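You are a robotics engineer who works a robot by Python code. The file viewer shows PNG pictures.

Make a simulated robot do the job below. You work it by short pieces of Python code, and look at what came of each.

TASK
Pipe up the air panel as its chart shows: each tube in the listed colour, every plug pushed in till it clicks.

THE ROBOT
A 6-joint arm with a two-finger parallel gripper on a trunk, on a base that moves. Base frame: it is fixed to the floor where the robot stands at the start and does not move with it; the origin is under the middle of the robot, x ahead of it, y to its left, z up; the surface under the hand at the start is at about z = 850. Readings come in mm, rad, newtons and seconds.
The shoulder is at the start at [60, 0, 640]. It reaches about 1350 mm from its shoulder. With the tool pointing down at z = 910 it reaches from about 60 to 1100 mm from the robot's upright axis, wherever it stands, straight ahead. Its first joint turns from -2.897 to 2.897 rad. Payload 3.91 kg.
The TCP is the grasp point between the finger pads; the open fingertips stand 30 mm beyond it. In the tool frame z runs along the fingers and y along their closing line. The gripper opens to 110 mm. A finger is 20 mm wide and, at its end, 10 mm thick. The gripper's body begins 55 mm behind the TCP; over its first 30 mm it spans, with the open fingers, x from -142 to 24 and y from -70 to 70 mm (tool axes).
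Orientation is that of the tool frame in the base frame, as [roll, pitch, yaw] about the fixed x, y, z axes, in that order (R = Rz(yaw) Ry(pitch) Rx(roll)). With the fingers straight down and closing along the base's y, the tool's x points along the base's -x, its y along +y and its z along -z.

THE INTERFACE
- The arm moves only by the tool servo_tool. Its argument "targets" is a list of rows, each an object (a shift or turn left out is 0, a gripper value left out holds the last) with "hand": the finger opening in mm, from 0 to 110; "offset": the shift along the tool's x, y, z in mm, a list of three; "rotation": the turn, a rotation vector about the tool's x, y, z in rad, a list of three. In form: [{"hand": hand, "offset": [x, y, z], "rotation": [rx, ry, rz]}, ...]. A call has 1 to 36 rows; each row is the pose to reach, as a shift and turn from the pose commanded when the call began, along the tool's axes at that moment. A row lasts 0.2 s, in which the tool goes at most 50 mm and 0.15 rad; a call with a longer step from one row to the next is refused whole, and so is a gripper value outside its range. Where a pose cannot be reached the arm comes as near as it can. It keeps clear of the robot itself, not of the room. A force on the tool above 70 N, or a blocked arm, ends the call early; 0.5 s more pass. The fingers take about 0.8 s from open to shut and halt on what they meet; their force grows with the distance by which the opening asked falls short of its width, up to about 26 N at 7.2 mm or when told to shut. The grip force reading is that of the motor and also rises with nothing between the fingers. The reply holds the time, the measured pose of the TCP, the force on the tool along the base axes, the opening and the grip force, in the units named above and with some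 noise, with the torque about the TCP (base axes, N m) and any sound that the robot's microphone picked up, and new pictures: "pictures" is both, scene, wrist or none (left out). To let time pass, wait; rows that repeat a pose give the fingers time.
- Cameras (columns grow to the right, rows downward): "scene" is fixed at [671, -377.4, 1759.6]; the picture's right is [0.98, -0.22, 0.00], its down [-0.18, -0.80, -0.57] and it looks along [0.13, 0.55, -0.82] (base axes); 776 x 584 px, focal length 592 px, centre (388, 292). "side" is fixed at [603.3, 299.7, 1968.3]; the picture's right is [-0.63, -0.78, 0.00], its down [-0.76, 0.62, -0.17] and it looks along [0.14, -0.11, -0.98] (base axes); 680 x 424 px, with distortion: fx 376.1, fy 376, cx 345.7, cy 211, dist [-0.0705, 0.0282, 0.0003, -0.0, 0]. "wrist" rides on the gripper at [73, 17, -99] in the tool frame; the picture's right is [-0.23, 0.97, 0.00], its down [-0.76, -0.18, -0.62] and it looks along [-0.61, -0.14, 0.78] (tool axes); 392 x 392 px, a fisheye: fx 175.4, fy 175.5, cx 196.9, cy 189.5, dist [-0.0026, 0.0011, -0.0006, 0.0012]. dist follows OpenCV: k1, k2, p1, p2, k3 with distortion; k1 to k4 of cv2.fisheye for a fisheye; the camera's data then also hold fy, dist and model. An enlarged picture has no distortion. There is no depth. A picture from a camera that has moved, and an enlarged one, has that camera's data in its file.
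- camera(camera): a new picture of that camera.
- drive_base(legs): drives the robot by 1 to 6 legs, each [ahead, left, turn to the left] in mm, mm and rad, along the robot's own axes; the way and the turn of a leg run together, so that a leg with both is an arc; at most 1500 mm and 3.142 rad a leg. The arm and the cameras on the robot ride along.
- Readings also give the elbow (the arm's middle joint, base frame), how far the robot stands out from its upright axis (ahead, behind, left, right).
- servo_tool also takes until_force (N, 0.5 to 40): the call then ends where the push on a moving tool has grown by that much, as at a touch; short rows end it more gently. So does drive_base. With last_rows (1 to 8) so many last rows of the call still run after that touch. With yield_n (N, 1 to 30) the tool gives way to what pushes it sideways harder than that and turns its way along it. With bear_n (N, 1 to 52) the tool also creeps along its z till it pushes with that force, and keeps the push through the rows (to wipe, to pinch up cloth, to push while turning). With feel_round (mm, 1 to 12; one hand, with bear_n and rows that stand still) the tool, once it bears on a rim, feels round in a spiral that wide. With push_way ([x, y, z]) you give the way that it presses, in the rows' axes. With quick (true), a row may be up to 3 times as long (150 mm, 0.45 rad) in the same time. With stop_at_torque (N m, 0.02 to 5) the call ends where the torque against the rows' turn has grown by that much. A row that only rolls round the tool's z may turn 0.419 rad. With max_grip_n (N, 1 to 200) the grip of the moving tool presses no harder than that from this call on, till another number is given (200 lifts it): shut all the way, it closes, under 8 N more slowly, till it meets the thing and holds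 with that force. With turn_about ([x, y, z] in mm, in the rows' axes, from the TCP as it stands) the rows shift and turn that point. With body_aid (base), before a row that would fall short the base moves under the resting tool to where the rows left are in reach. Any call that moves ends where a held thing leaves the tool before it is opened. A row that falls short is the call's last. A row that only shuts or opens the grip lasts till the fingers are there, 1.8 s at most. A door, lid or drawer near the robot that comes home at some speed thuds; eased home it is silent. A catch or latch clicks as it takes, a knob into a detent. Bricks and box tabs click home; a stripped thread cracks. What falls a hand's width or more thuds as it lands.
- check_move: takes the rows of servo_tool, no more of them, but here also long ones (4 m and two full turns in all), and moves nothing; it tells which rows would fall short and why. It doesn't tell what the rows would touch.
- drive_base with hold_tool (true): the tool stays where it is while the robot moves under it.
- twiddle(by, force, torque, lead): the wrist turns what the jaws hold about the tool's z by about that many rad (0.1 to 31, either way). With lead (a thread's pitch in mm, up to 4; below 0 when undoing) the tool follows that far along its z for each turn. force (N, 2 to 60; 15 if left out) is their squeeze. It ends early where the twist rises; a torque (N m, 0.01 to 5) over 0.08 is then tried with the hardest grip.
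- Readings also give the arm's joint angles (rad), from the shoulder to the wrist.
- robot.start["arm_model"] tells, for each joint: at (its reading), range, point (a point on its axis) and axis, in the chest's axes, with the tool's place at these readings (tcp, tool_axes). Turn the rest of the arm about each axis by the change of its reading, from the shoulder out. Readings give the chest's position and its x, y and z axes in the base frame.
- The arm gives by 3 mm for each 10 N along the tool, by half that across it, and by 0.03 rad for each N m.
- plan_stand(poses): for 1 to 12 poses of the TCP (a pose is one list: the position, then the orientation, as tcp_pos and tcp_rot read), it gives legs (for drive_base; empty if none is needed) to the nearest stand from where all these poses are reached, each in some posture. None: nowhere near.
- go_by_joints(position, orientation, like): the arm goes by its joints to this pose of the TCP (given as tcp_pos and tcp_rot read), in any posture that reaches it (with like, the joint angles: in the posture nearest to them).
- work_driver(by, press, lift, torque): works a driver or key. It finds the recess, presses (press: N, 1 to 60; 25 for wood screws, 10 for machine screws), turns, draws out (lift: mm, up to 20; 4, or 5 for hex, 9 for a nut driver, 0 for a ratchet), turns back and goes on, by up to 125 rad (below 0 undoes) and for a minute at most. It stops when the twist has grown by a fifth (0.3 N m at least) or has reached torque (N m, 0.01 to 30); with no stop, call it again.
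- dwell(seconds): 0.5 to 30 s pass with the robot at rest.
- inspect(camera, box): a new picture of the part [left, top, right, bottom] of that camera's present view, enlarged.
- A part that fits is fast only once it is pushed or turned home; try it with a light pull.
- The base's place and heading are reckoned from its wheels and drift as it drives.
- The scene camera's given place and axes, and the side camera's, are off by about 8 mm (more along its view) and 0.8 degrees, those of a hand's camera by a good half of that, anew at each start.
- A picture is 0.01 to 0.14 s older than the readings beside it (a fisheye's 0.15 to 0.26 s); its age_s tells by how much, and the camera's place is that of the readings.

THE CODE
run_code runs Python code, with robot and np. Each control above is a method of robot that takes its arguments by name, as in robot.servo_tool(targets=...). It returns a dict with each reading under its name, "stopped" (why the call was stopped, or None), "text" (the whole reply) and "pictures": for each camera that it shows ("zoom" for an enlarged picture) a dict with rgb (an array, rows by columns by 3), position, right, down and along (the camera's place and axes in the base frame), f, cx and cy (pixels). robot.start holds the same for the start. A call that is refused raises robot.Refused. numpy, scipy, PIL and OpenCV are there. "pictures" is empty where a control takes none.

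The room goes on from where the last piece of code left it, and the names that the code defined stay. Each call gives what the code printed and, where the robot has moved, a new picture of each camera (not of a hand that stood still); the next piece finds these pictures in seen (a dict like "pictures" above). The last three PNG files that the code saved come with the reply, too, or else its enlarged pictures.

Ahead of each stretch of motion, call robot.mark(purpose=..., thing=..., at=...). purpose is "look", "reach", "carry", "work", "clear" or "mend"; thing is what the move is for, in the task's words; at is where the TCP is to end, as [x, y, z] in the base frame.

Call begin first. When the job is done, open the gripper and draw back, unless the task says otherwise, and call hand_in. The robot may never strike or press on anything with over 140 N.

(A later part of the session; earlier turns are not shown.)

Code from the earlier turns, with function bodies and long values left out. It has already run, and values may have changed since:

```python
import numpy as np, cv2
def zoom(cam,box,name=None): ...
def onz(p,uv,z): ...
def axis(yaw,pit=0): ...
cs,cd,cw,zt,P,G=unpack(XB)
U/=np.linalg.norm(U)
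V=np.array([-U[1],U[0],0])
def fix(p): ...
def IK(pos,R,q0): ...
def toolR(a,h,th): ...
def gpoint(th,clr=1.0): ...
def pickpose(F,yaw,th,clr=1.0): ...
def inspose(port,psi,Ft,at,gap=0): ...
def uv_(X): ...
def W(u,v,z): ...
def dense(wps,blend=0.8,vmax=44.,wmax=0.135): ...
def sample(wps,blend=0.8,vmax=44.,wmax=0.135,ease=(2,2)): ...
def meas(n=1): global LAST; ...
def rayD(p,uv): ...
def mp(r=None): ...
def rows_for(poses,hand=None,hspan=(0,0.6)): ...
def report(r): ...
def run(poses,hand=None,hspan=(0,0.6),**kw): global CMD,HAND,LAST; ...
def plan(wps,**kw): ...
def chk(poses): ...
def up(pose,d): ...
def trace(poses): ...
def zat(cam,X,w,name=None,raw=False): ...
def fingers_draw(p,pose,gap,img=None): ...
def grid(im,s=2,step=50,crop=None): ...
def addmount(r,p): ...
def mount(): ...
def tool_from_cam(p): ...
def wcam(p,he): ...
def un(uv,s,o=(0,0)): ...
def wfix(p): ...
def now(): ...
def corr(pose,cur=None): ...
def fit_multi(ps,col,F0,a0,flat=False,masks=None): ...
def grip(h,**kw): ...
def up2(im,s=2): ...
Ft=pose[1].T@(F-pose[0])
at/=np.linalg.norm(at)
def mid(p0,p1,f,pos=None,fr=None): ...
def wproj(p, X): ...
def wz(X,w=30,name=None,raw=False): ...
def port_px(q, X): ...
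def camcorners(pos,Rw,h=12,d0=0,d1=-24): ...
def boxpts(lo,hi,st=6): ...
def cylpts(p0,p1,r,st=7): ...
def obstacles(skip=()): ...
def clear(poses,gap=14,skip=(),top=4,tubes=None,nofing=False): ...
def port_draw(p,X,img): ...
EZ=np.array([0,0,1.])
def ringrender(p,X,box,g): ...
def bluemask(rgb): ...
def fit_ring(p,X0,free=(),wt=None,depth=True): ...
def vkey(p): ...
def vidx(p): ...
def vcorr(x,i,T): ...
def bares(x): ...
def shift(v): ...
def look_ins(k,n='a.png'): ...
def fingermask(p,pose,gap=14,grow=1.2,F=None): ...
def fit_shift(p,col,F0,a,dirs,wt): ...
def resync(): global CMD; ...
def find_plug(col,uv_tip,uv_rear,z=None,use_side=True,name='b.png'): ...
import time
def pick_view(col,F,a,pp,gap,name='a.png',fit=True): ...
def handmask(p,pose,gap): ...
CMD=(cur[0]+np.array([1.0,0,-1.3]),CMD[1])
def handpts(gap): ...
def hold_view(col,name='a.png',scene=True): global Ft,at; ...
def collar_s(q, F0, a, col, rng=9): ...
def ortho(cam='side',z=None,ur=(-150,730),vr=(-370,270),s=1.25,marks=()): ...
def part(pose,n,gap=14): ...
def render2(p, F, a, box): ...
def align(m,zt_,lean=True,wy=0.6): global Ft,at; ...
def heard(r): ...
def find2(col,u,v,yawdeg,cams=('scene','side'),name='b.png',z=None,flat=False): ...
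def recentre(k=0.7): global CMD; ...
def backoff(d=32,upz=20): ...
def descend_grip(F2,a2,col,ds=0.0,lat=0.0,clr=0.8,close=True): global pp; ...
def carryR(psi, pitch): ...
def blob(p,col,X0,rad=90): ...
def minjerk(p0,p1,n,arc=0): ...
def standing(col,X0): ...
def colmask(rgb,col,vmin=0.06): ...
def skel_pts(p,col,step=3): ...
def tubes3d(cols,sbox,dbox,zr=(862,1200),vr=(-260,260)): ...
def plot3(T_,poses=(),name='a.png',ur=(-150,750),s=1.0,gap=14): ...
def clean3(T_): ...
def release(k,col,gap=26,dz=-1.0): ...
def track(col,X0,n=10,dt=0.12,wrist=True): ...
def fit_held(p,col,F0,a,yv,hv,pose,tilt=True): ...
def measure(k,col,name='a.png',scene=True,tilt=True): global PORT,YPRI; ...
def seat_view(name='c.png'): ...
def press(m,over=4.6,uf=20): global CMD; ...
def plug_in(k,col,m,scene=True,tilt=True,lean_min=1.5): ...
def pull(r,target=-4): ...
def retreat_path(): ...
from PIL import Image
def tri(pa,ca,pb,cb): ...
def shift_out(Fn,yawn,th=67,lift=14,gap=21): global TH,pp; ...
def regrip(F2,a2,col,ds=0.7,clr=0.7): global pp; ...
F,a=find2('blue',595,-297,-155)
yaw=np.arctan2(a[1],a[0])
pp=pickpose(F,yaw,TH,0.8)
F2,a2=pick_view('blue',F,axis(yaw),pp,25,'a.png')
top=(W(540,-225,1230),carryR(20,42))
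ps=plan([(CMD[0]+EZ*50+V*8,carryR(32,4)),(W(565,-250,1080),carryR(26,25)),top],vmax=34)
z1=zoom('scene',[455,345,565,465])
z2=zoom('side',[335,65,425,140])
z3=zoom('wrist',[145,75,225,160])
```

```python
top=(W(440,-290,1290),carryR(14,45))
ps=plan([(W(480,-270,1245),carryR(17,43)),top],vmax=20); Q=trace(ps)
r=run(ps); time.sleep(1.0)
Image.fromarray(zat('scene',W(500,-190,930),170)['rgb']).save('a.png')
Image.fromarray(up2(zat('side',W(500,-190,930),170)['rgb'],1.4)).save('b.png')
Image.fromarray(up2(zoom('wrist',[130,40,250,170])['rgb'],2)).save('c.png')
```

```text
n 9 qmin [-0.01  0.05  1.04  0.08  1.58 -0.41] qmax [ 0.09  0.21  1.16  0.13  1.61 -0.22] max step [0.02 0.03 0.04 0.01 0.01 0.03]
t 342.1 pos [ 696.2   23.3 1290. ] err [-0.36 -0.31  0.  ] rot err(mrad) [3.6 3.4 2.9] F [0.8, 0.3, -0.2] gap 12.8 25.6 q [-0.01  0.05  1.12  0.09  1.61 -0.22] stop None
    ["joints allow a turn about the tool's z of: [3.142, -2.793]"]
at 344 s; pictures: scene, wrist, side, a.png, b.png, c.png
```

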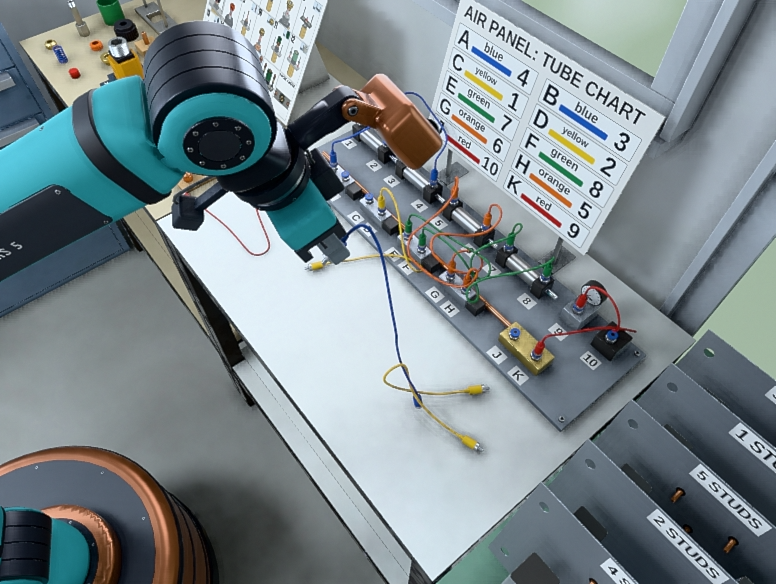

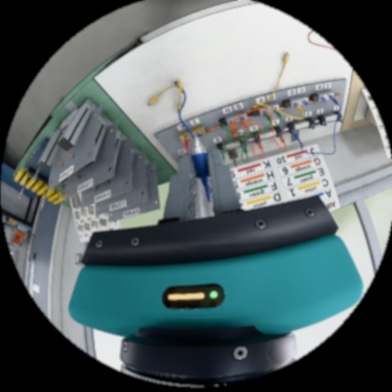

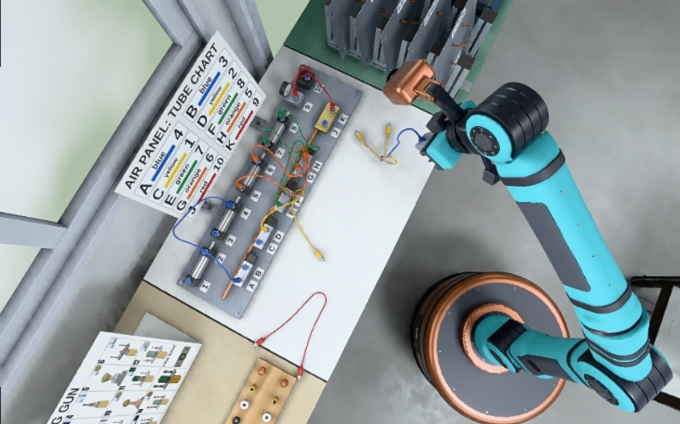

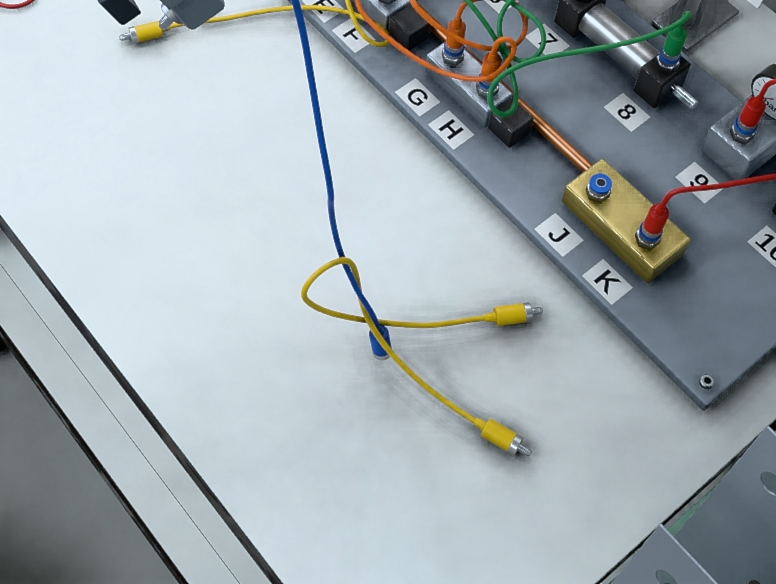

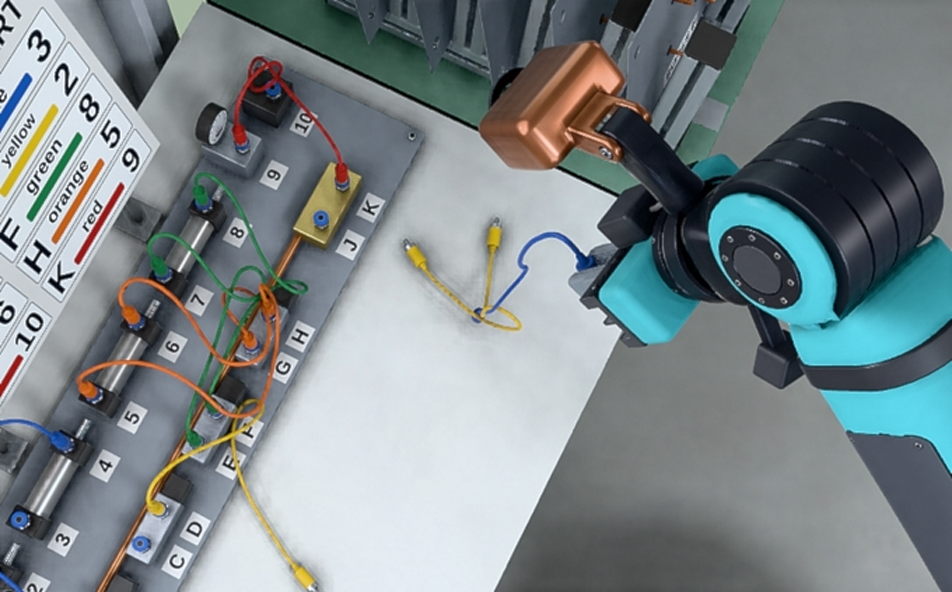

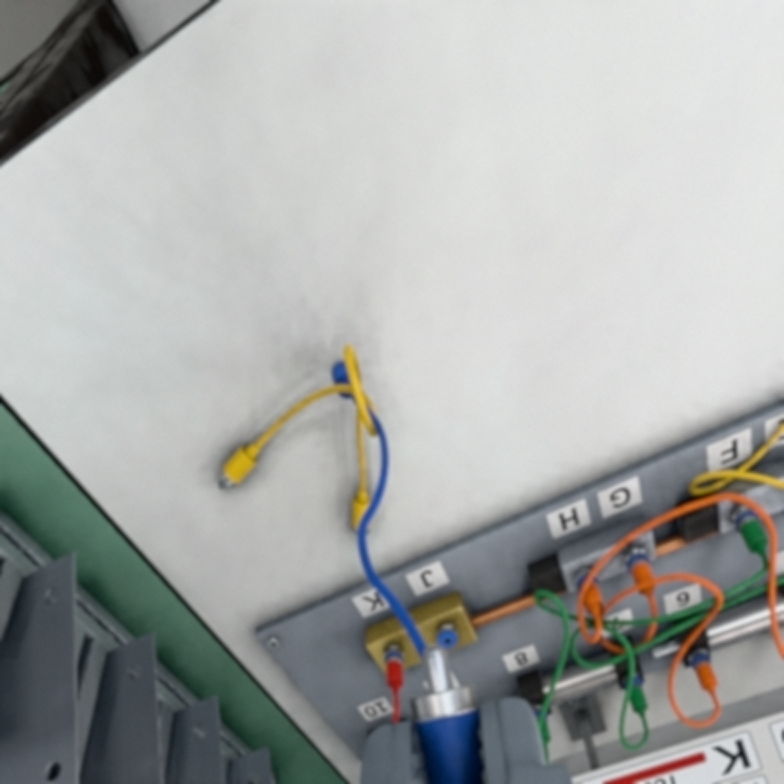

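```python
time.sleep(1.0)
z1=zoom('scene',[370,345,460,435]); z2=zoom('side',[360,130,420,180]); z3=zoom('wrist',[155,65,205,120])
Image.fromarray(up2(z1['rgb'],1.4)).save('a.png'); Image.fromarray(up2(z2['rgb'],1.5)).save('b.png'); Image.fromarray(up2(z3['rgb'],2.2)).save('c.png')
```

```text
at 346 s; pictures: a.png, b.png, c.png
```

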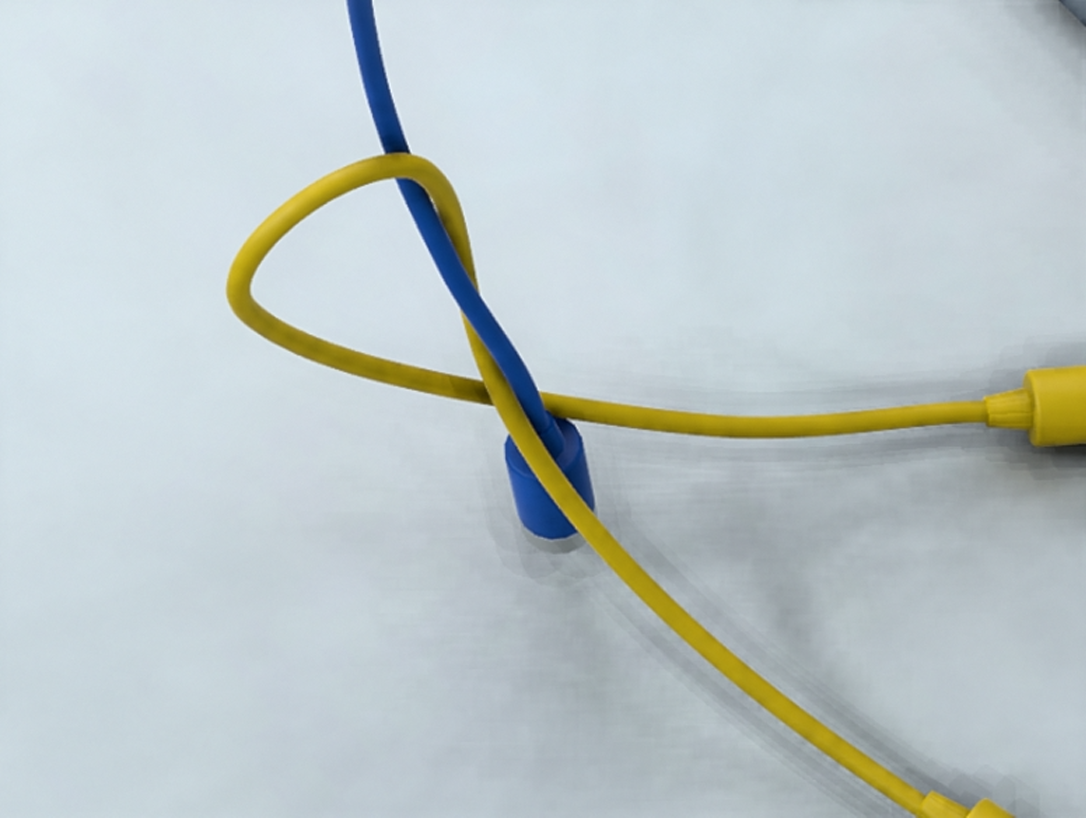

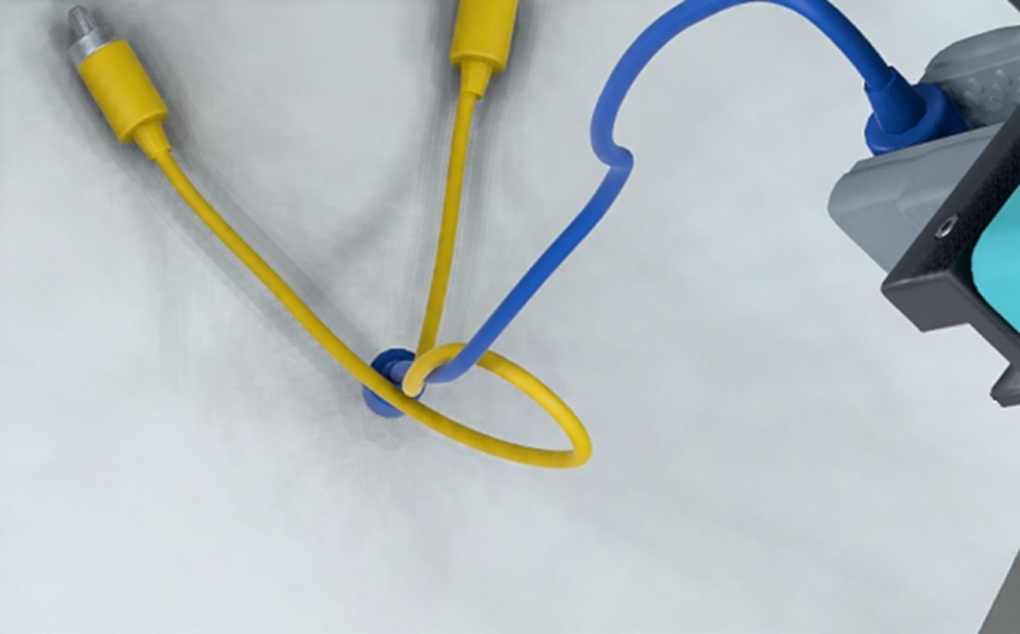

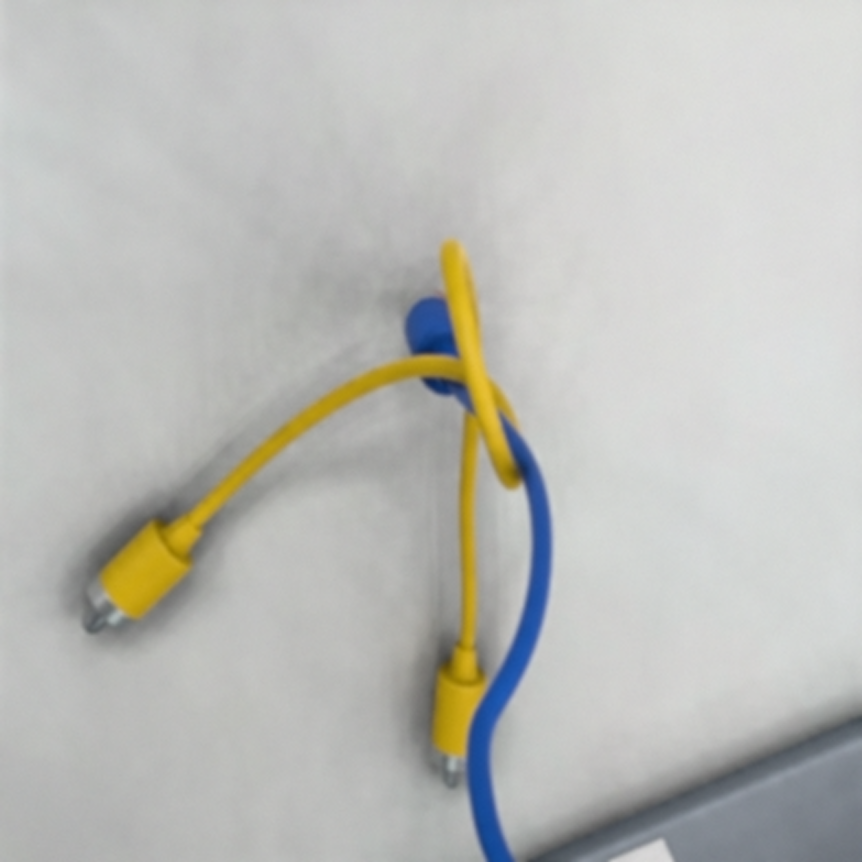

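```python
top=(W(435,-290,1375),carryR(14,45))
ps=plan([top],vmax=20); Q=trace(ps)
r=run(ps); time.sleep(1.0)
Image.fromarray(zat('scene',W(480,-210,930),130)['rgb']).save('a.png')
Image.fromarray(up2(zat('side',W(480,-210,930),130)['rgb'],1.4)).save('b.png')
Image.fromarray(up2(zoom('wrist',[140,40,230,140])['rgb'],2)).save('c.png')
```

```text
n 7 qmin [-0.02  0.06  0.81  0.08  1.62 -0.21] qmax [-0.01  0.16  1.11  0.08  1.82 -0.19] max step [0.   0.02 0.07 0.   0.04 0.01]
t 351.0 pos [ 695.4   28.6 1375.1] err [0.9  0.44 0.1 ] rot err(mrad) [3.6 3.4 2.9] F [0.4, 0.9, 0.1] gap 12.8 26.1 q [-0.02  0.15  0.81  0.09  1.82 -0.19] stop None
    ["joints allow a turn about the tool's z of: [2.793, -2.443]"]
at 353 s; pictures: scene, wrist, side, a.png, b.png, c.png
```

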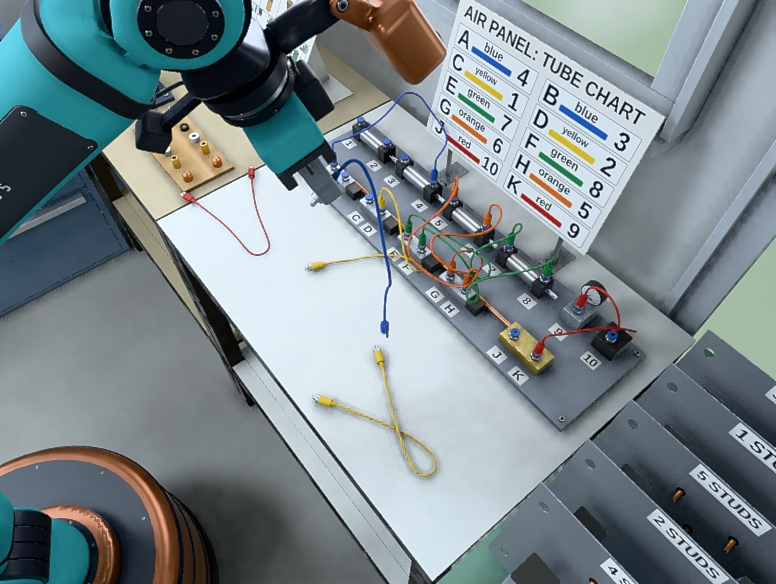

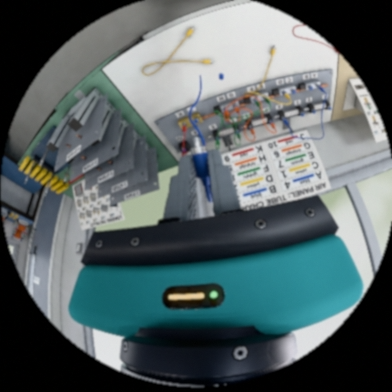

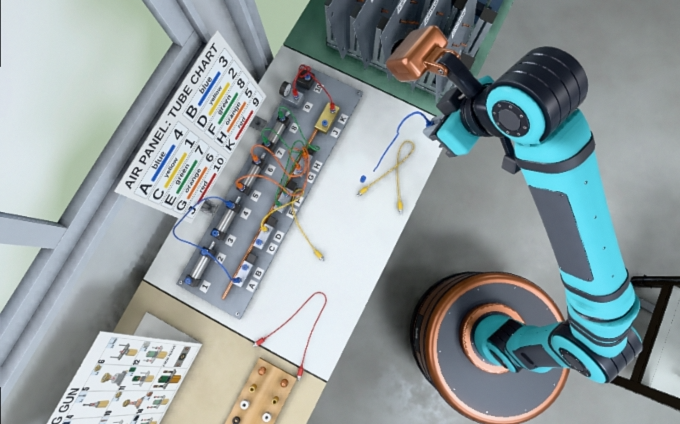

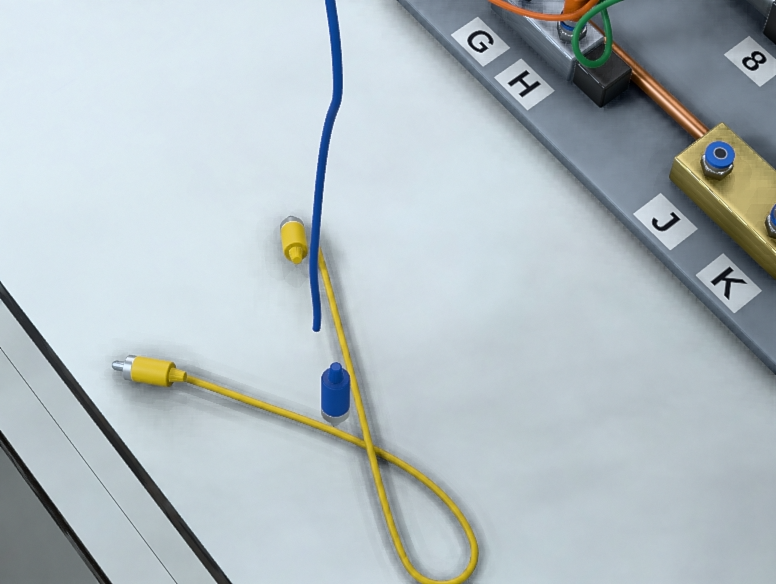

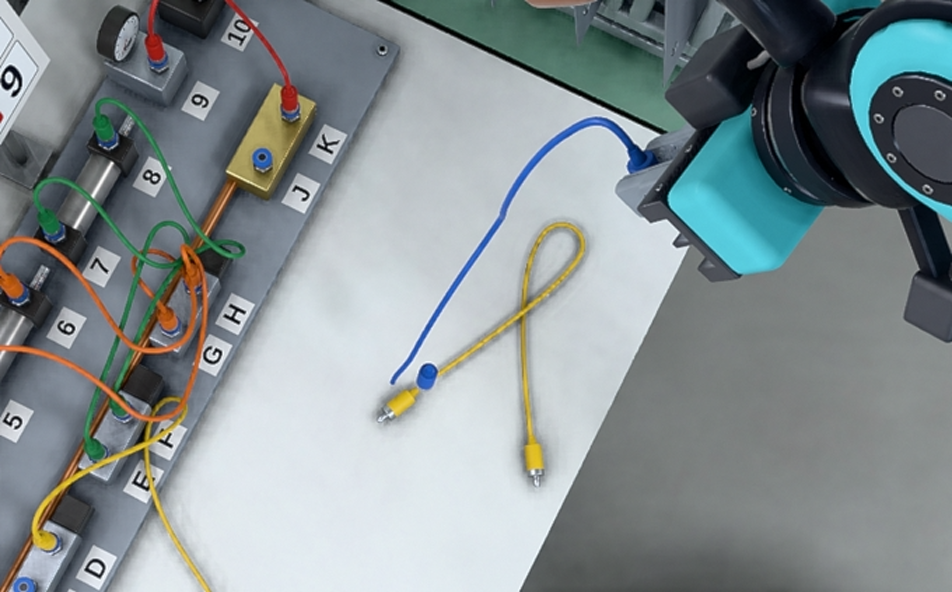

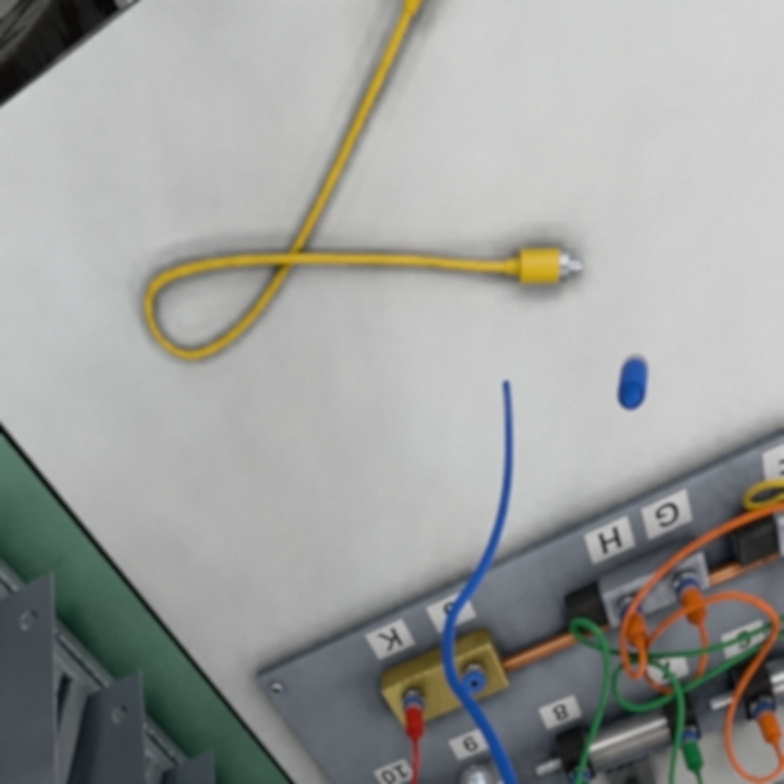

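```python
for PSI in (-12,-8,-4,0,4):
    print(PSI,clear([inspose(P['B'],PSI,Ft,at,gap=g) for g in (15,-2)],skip=('B',),gap=13,top=2),clear([inspose(P['B'],PSI,Ft,at,gap=0)],skip=('B',),gap=20,top=1))
for i in range(9):
    p=fix(zoom('scene',[330,280,460,400])); c=blob(p,'blue',W(450,-220,965),120)
    if c is not None: print(uv_(onz(p,c,965)).round(0),end=' ')
    time.sleep(0.2)
```

```text
-12 [('fing', 'portA', -1.2, 1), ('fing', 'blkB', 16.1, 1)] [('fing', 'portA', -3.5, 0)]
-8 [('fing', 'portA', 0.3, 1), ('fing', 'blkB', 16.1, 1)] [('fing', 'portA', -2.5, 0)]
-4 [('fing', 'portA', 1.6, 1), ('fing', 'blkB', 16.1, 1)] [('fing', 'portA', -1.0, 0)]
0 [('fing', 'portA', 3.1, 1), ('fing', 'blkB', 16.1, 1)] [('fing', 'portA', -0.0, 0)]
4 [('fing', 'portA', 4.5, 1), ('fing', 'blkB', 16.1, 1)] [('fing', 'portA', 1.0, 0)]
[ 439. -218.  965.] [ 502. -260.  965.] [ 475. -243.  965.] [ 389. -188.  965.] [ 467. -243.  965.] [ 501. -261.  965.] [ 472. -238.  965.] [ 377. -178.  965.]
at 357 s; pictures: 890_zoom.png, 891_zoom.png, 892_zoom.png
```

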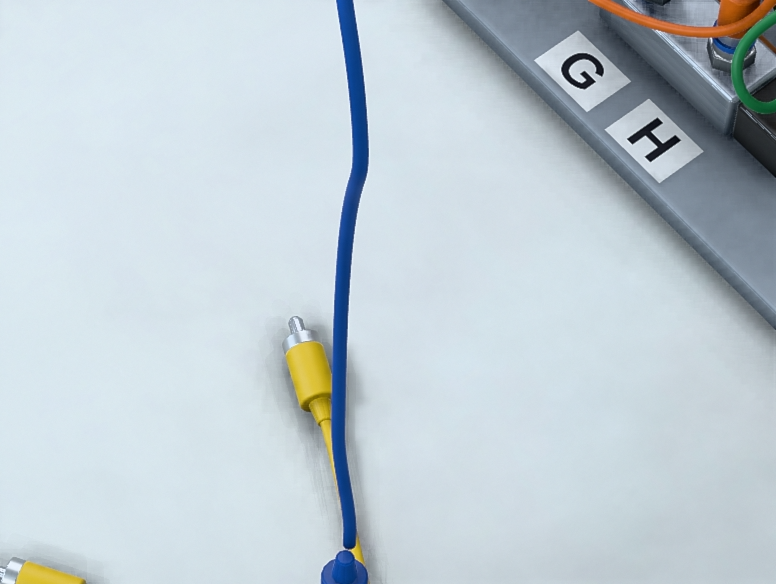

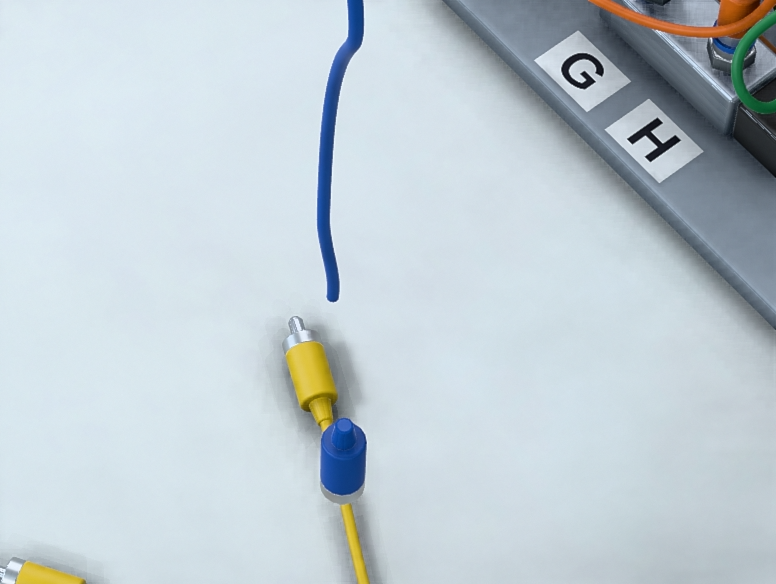

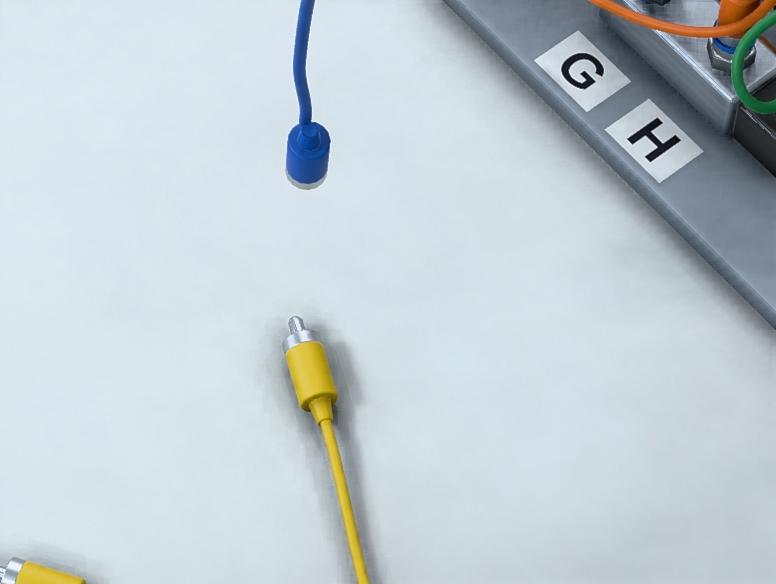

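```python
S=[]
for i in range(16):
    rr=robot.inspect(camera='side',box=[335,110,435,210]); p=fix(rr['pictures']['zoom']); c=blob(p,'blue',W(450,-220,965),130)
    if c is not None: S.append([rr.get('time',rr.get('t',np.nan)),rr['pictures']['zoom'].get('age_s',np.nan),*uv_(onz(p,c,965))[:2]])
print(np.array(S).round(2)); print(rr.keys(), rr['text'][:300])
Image.fromarray(p['rgb']).save('a.png')
```

```text
[[    nan    0.09  383.88 -179.16]
 [    nan    0.07  384.86 -183.8 ]
 [    nan    0.12  384.94 -183.8 ]
 [    nan    0.1   391.73 -192.55]
 [    nan    0.08  403.55 -204.12]
 [    nan    0.11  403.57 -204.12]
 [    nan    0.07  419.12 -217.39]
 [    nan    0.1   419.12 -217.4 ]
 [    nan    0.08  436.89 -231.21]
 [    nan    0.11  436.87 -231.21]
 [    nan    0.07  455.79 -243.83]
 [    nan    0.1   455.81 -243.83]
 [    nan    0.08  473.25 -254.12]
 [    nan    0.1   473.25 -254.12]
 [    nan    0.09  487.58 -261.1 ]
 [    nan    0.06  497.07 -264.05]]
dict_keys(['stopped', 'text', '4.19 times; it has an f, cx and cy of its own', 'pictures']) 4.19 times; it has an f, cx and cy of its own
at 361 s; pictures: a.png
```

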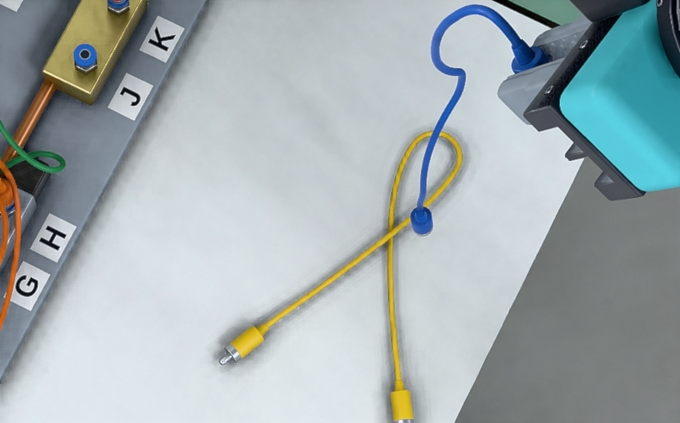

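```python
p1=(W(138,-350,1302),carryR(10,45))
ps1=minjerk(CMD,p1,14,arc=0)
for i,(p,R) in enumerate(ps1):
    t=(i+1)/14; s=np.clip((t-0.3)/0.7,0,1); p[2]=1375+(1302-1375)*(3*s*s-2*s**3)*0.9-7.3*s
ps2=[(W(138,-350,z),p1[1]) for z in (1290,1279,1272,1268,1266)]
Q=trace(ps1+ps2)
r=run(ps1+ps2); time.sleep(0.8)
Image.fromarray(zat('scene',W(150,-230,900),170)['rgb']).save('a.png')
```

```text
n 19 qmin [-0.6  -0.14  0.81 -0.15  1.57 -0.19] qmax [-0.02  0.16  1.37  0.08  1.82  0.4 ] max step [0.08 0.04 0.06 0.03 0.02 0.08]
t 367.9 pos [ 518.4  275.2 1266.2] err [0.76 1.01 0.2 ] rot err(mrad) [0.5 0.5 4.3] F [-0.6, 0.0, -0.8] gap 12.8 26.2 q [-0.6  -0.14  1.37 -0.15  1.57  0.4 ] stop None
    ["joints allow a turn about the tool's z of: [2.618, -3.316]"]
at 368 s; pictures: scene, wrist, side, a.png
```

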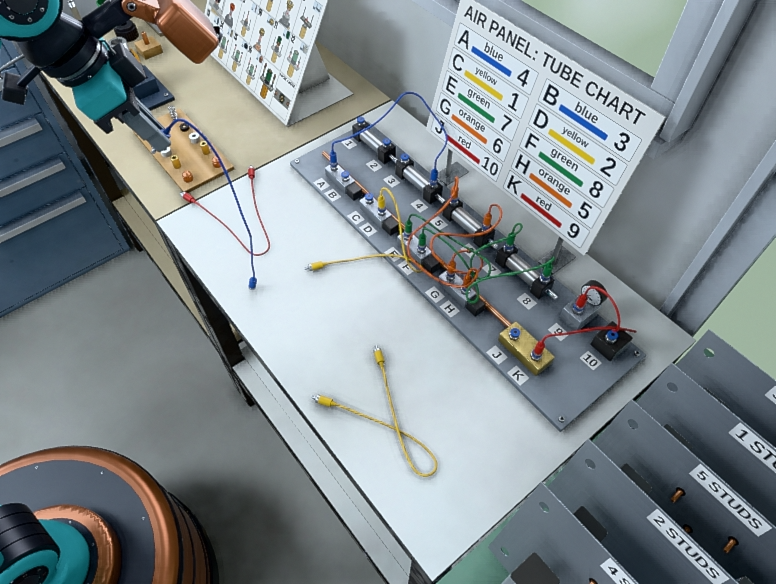

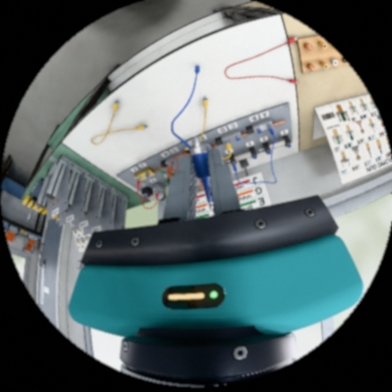

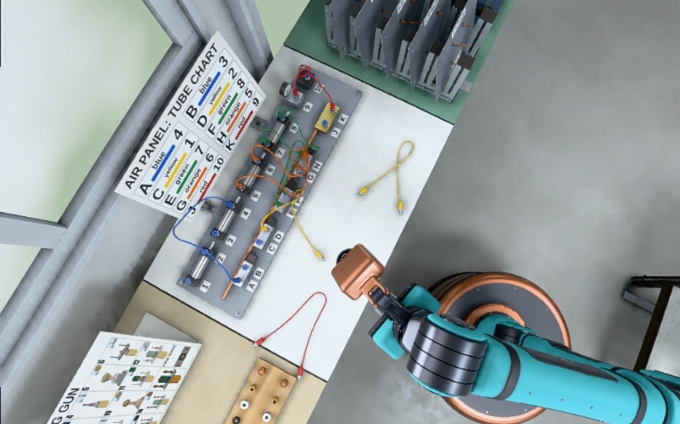

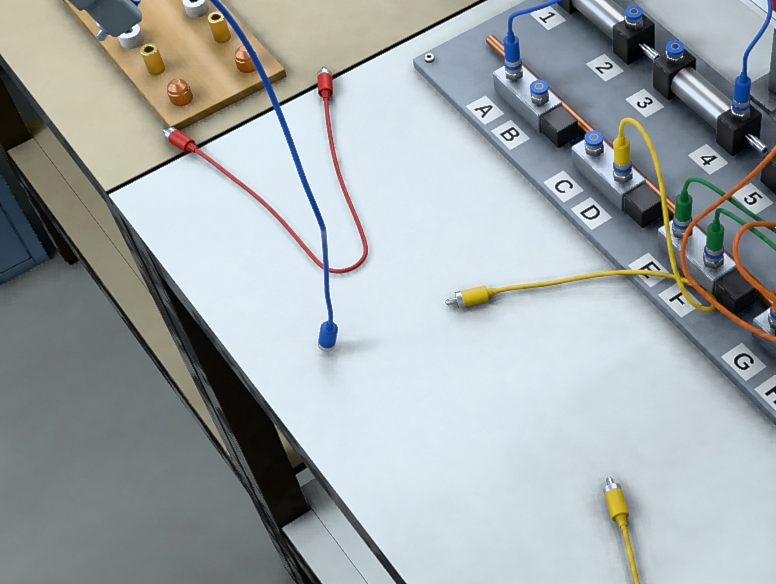

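```python
PSI=-1
hov=inspose(P['B'],PSI,Ft,at,gap=15)
hd=axis(np.radians(PSI))
pre=(hov[0]-hd*28+U*8+EZ*14,hov[1])
ps=plan([(W(112,-275,1205),carryR(8,48)),(W(82,-195,1075),carryR(4,60)),(W(50,-135,990),carryR(0,76)),pre],vmax=34); Q=trace(ps)
c=clear(ps,skip=('B',),top=4); print(c); assert min(x[2] for x in c)>6
r=run(ps); time.sleep(0.4)
Image.fromarray(zat('scene',W(100,-150,900),170)['rgb']).save('a.png')
```

```text
n 16 qmin [-0.79 -0.13  1.38 -1.36  0.73  0.41] qmax [-0.6   0.24  1.76 -0.15  1.55  1.7 ] max step [0.02 0.05 0.05 0.17 0.09 0.17]
[('fing', 'portA', 14.8, 15)]
t 372.2 pos [745.1 500.7 954.9] err [-1.54 -0.41 -1.07] rot err(mrad) [ 0.6 -0.2  2.3] F [0.0, 0.1, 0.0] gap 12.8 26.0 q [-0.79  0.23  1.73 -1.37  0.74  1.7 ] stop None
    ["joints allow a turn about the tool's z of: [1.222, -4.712]"]
at 372 s; pictures: scene, wrist, side, a.png
```

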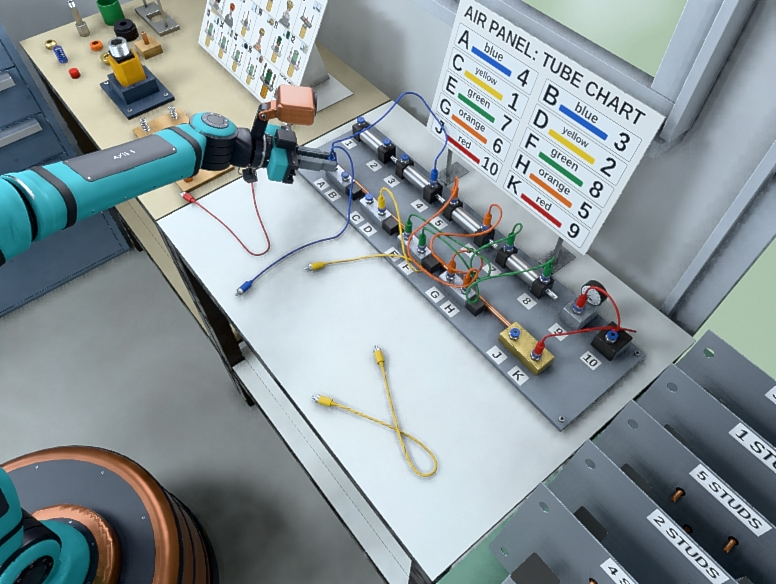

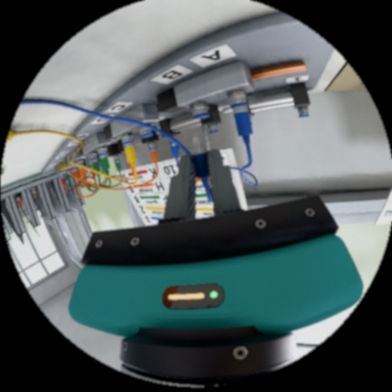

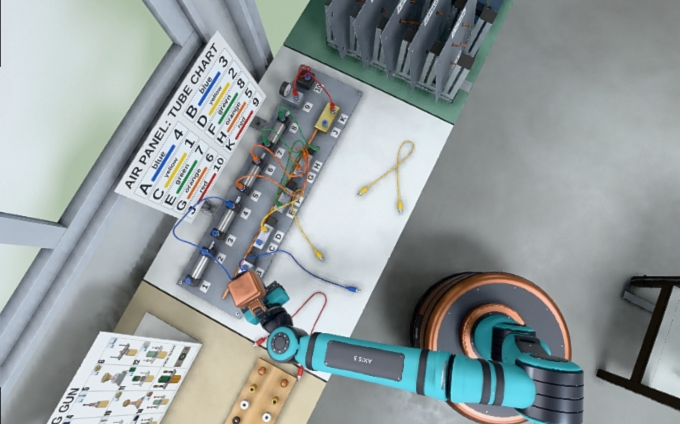

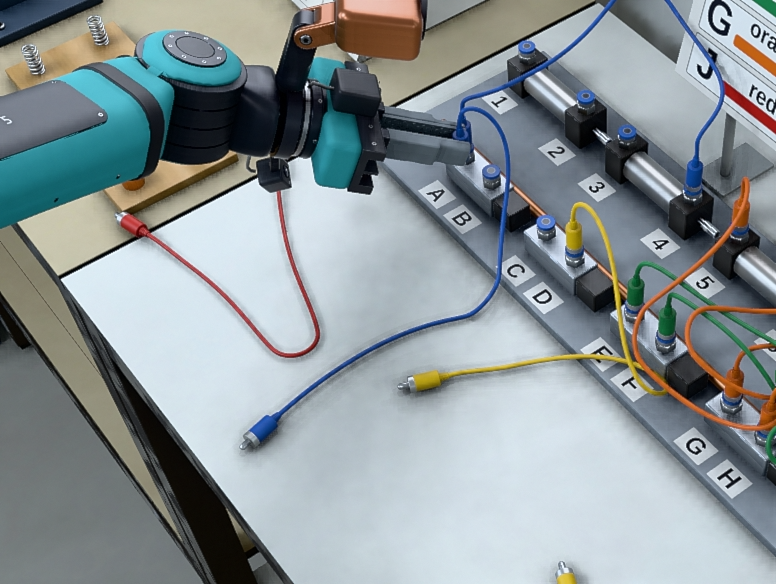

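```python
recentre()
ps=plan([(hov[0]-hd*6+U*2+EZ*4,hov[1]),hov],vmax=16); r=run(ps); time.sleep(0.3)
m=measure('B','blue')
Image.fromarray(up2(zoom('wrist',[170,90,270,190])['rgb'],2)).save('b.png')
```

```text
t 373.4 pos [771.9 507.  942.8] err [ 0.55 -0.91  0.83] rot err(mrad) [-0.2 -0.2  1.3] F [-0.9, -0.6, -1.2] gap 12.8 26.6 q [-0.77  0.27  1.7  -1.38  0.72  1.71] stop None
    ["joints allow a turn about the tool's z of: [1.222, -4.712]"]
slip -0.2 model y,h,z [-1.42 -0.12 15.98]  wrist y,z [-0.69 16.14]
scene y,h of collar [-0.75 -1.37]  h of grip point -0.37 lean in grip -3.6 deg axis [ -62.    3. -998.]
at 374 s; pictures: scene, wrist, side, a.png, b.png
```

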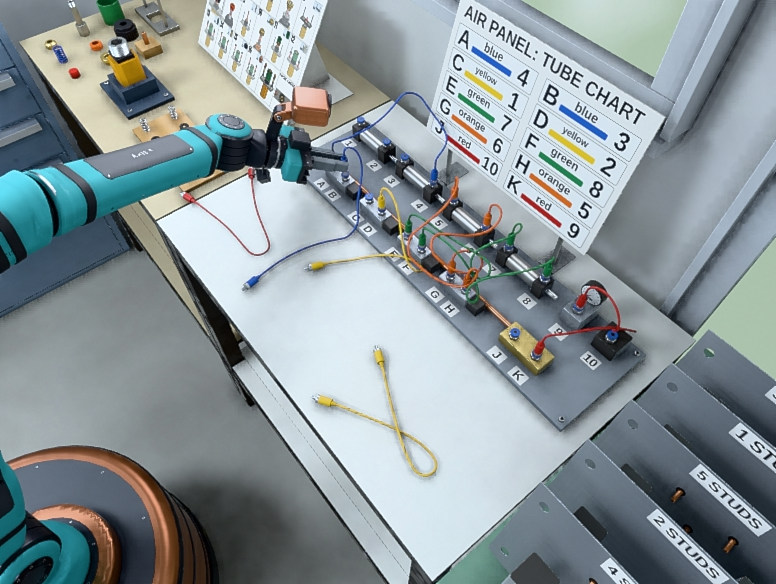

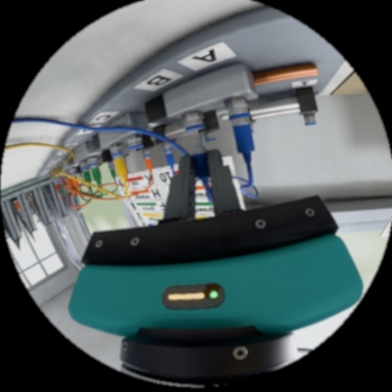

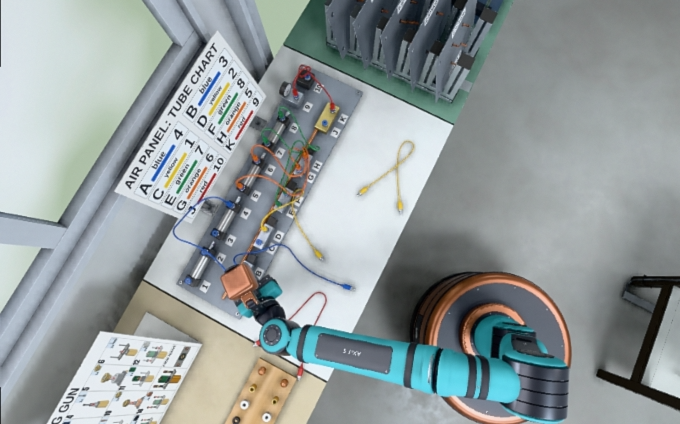

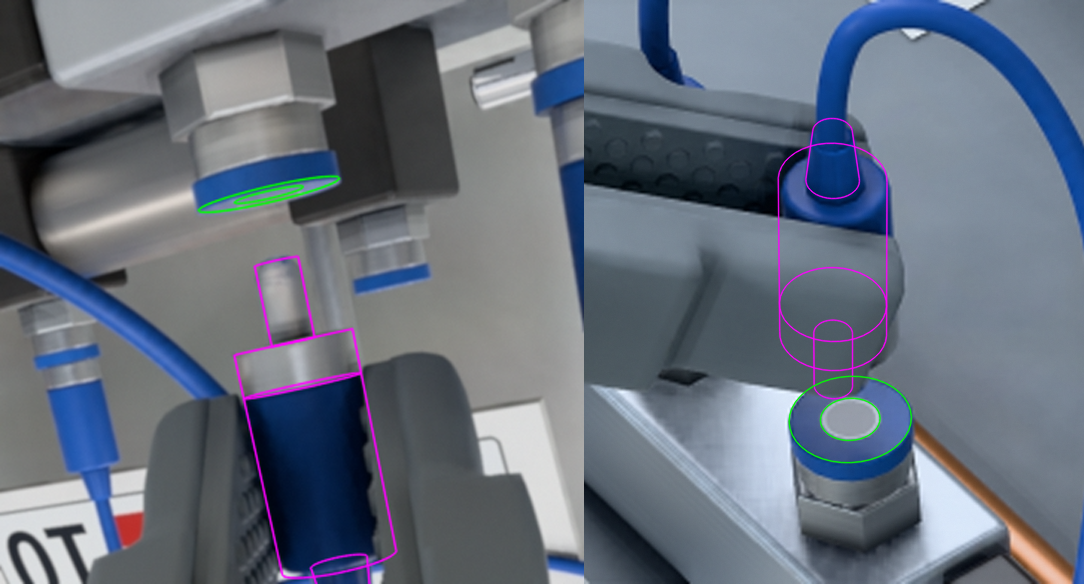

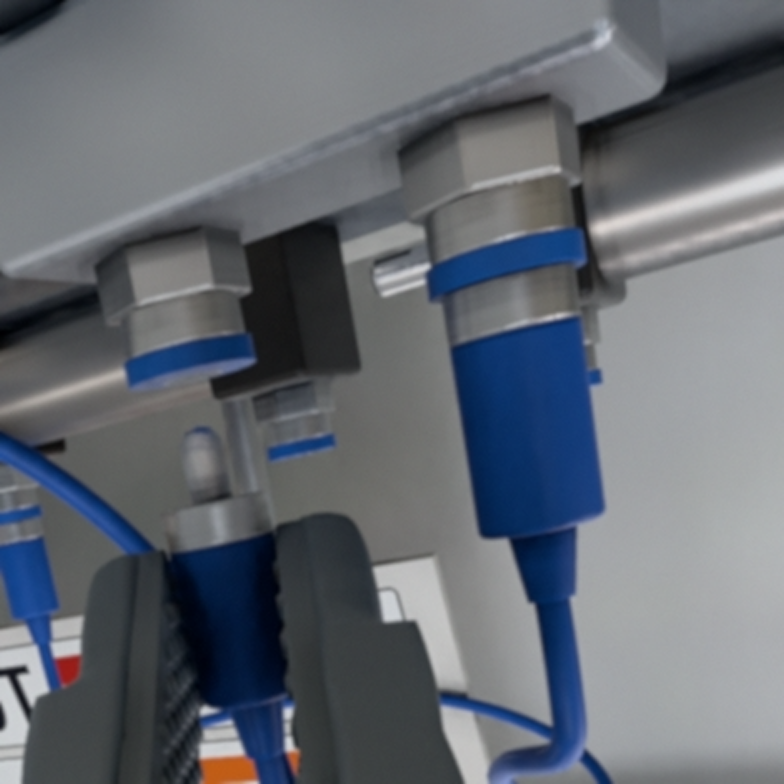

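```python
m=measure('B','blue',tilt=False)
m,r=plug_in('B','blue',m,tilt=False)
```

```text
slip -0.2 model y,h,z [-1.42 -0.12 15.98]  wrist y,z [-0.68 16.14]
scene y,h of collar [-0.82  0.22]  h of grip point 0.22 lean in grip -0.0 deg axis [    1.     1. -1000.]
t 374.3 pos [770.8 508.9 936.8] err [-0.34  0.16 -0.04] rot err(mrad) [-0.2 -0.2  0.3] F [0.2, 1.0, -0.2] gap 12.8 25.9 q [-0.78  0.28  1.7  -1.39  0.72  1.72] stop None
    ["joints allow a turn about the tool's z of: [1.222, -4.712]"]
slip 0.0 model y,h,z [-0.32 -0.27  9.73]  wrist y,z [ 0.67 11.66]
scene y,h of collar [0.35 0.25]  h of grip point 0.25 lean in grip -0.0 deg axis [    1.     1. -1000.]
t 376.5 pos [771.4 507.9 926.2] err [ 0.52 -0.39  5.62] rot err(mrad) [  0.8 -15.2   1.2] F [1.7, 1.1, 14.8] gap 12.8 26.2 q [-0.78  0.28  1.72 -1.44  0.72  1.78] stop None
    ["joints allow a turn about the tool's z of: [1.222, -4.712]", 'heard: snap']
torque [0.0, -0.4, 0.0]
t 377.3 pos [771.9 508.1 926.7] err [ 1.02 -0.19 -2.01] rot err(mrad) [-1.5  0.8  0.6] F [-0.5, -0.3, -2.7] gap 12.8 26.1 q [-0.78  0.28  1.71 -1.41  0.72  1.74] stop None
    ["joints allow a turn about the tool's z of: [1.222, -4.712]"]
pull: rose 2.3 for 8.1 commanded
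at 377 s; pictures: scene, wrist, side, a.png, b.png, c.png
```

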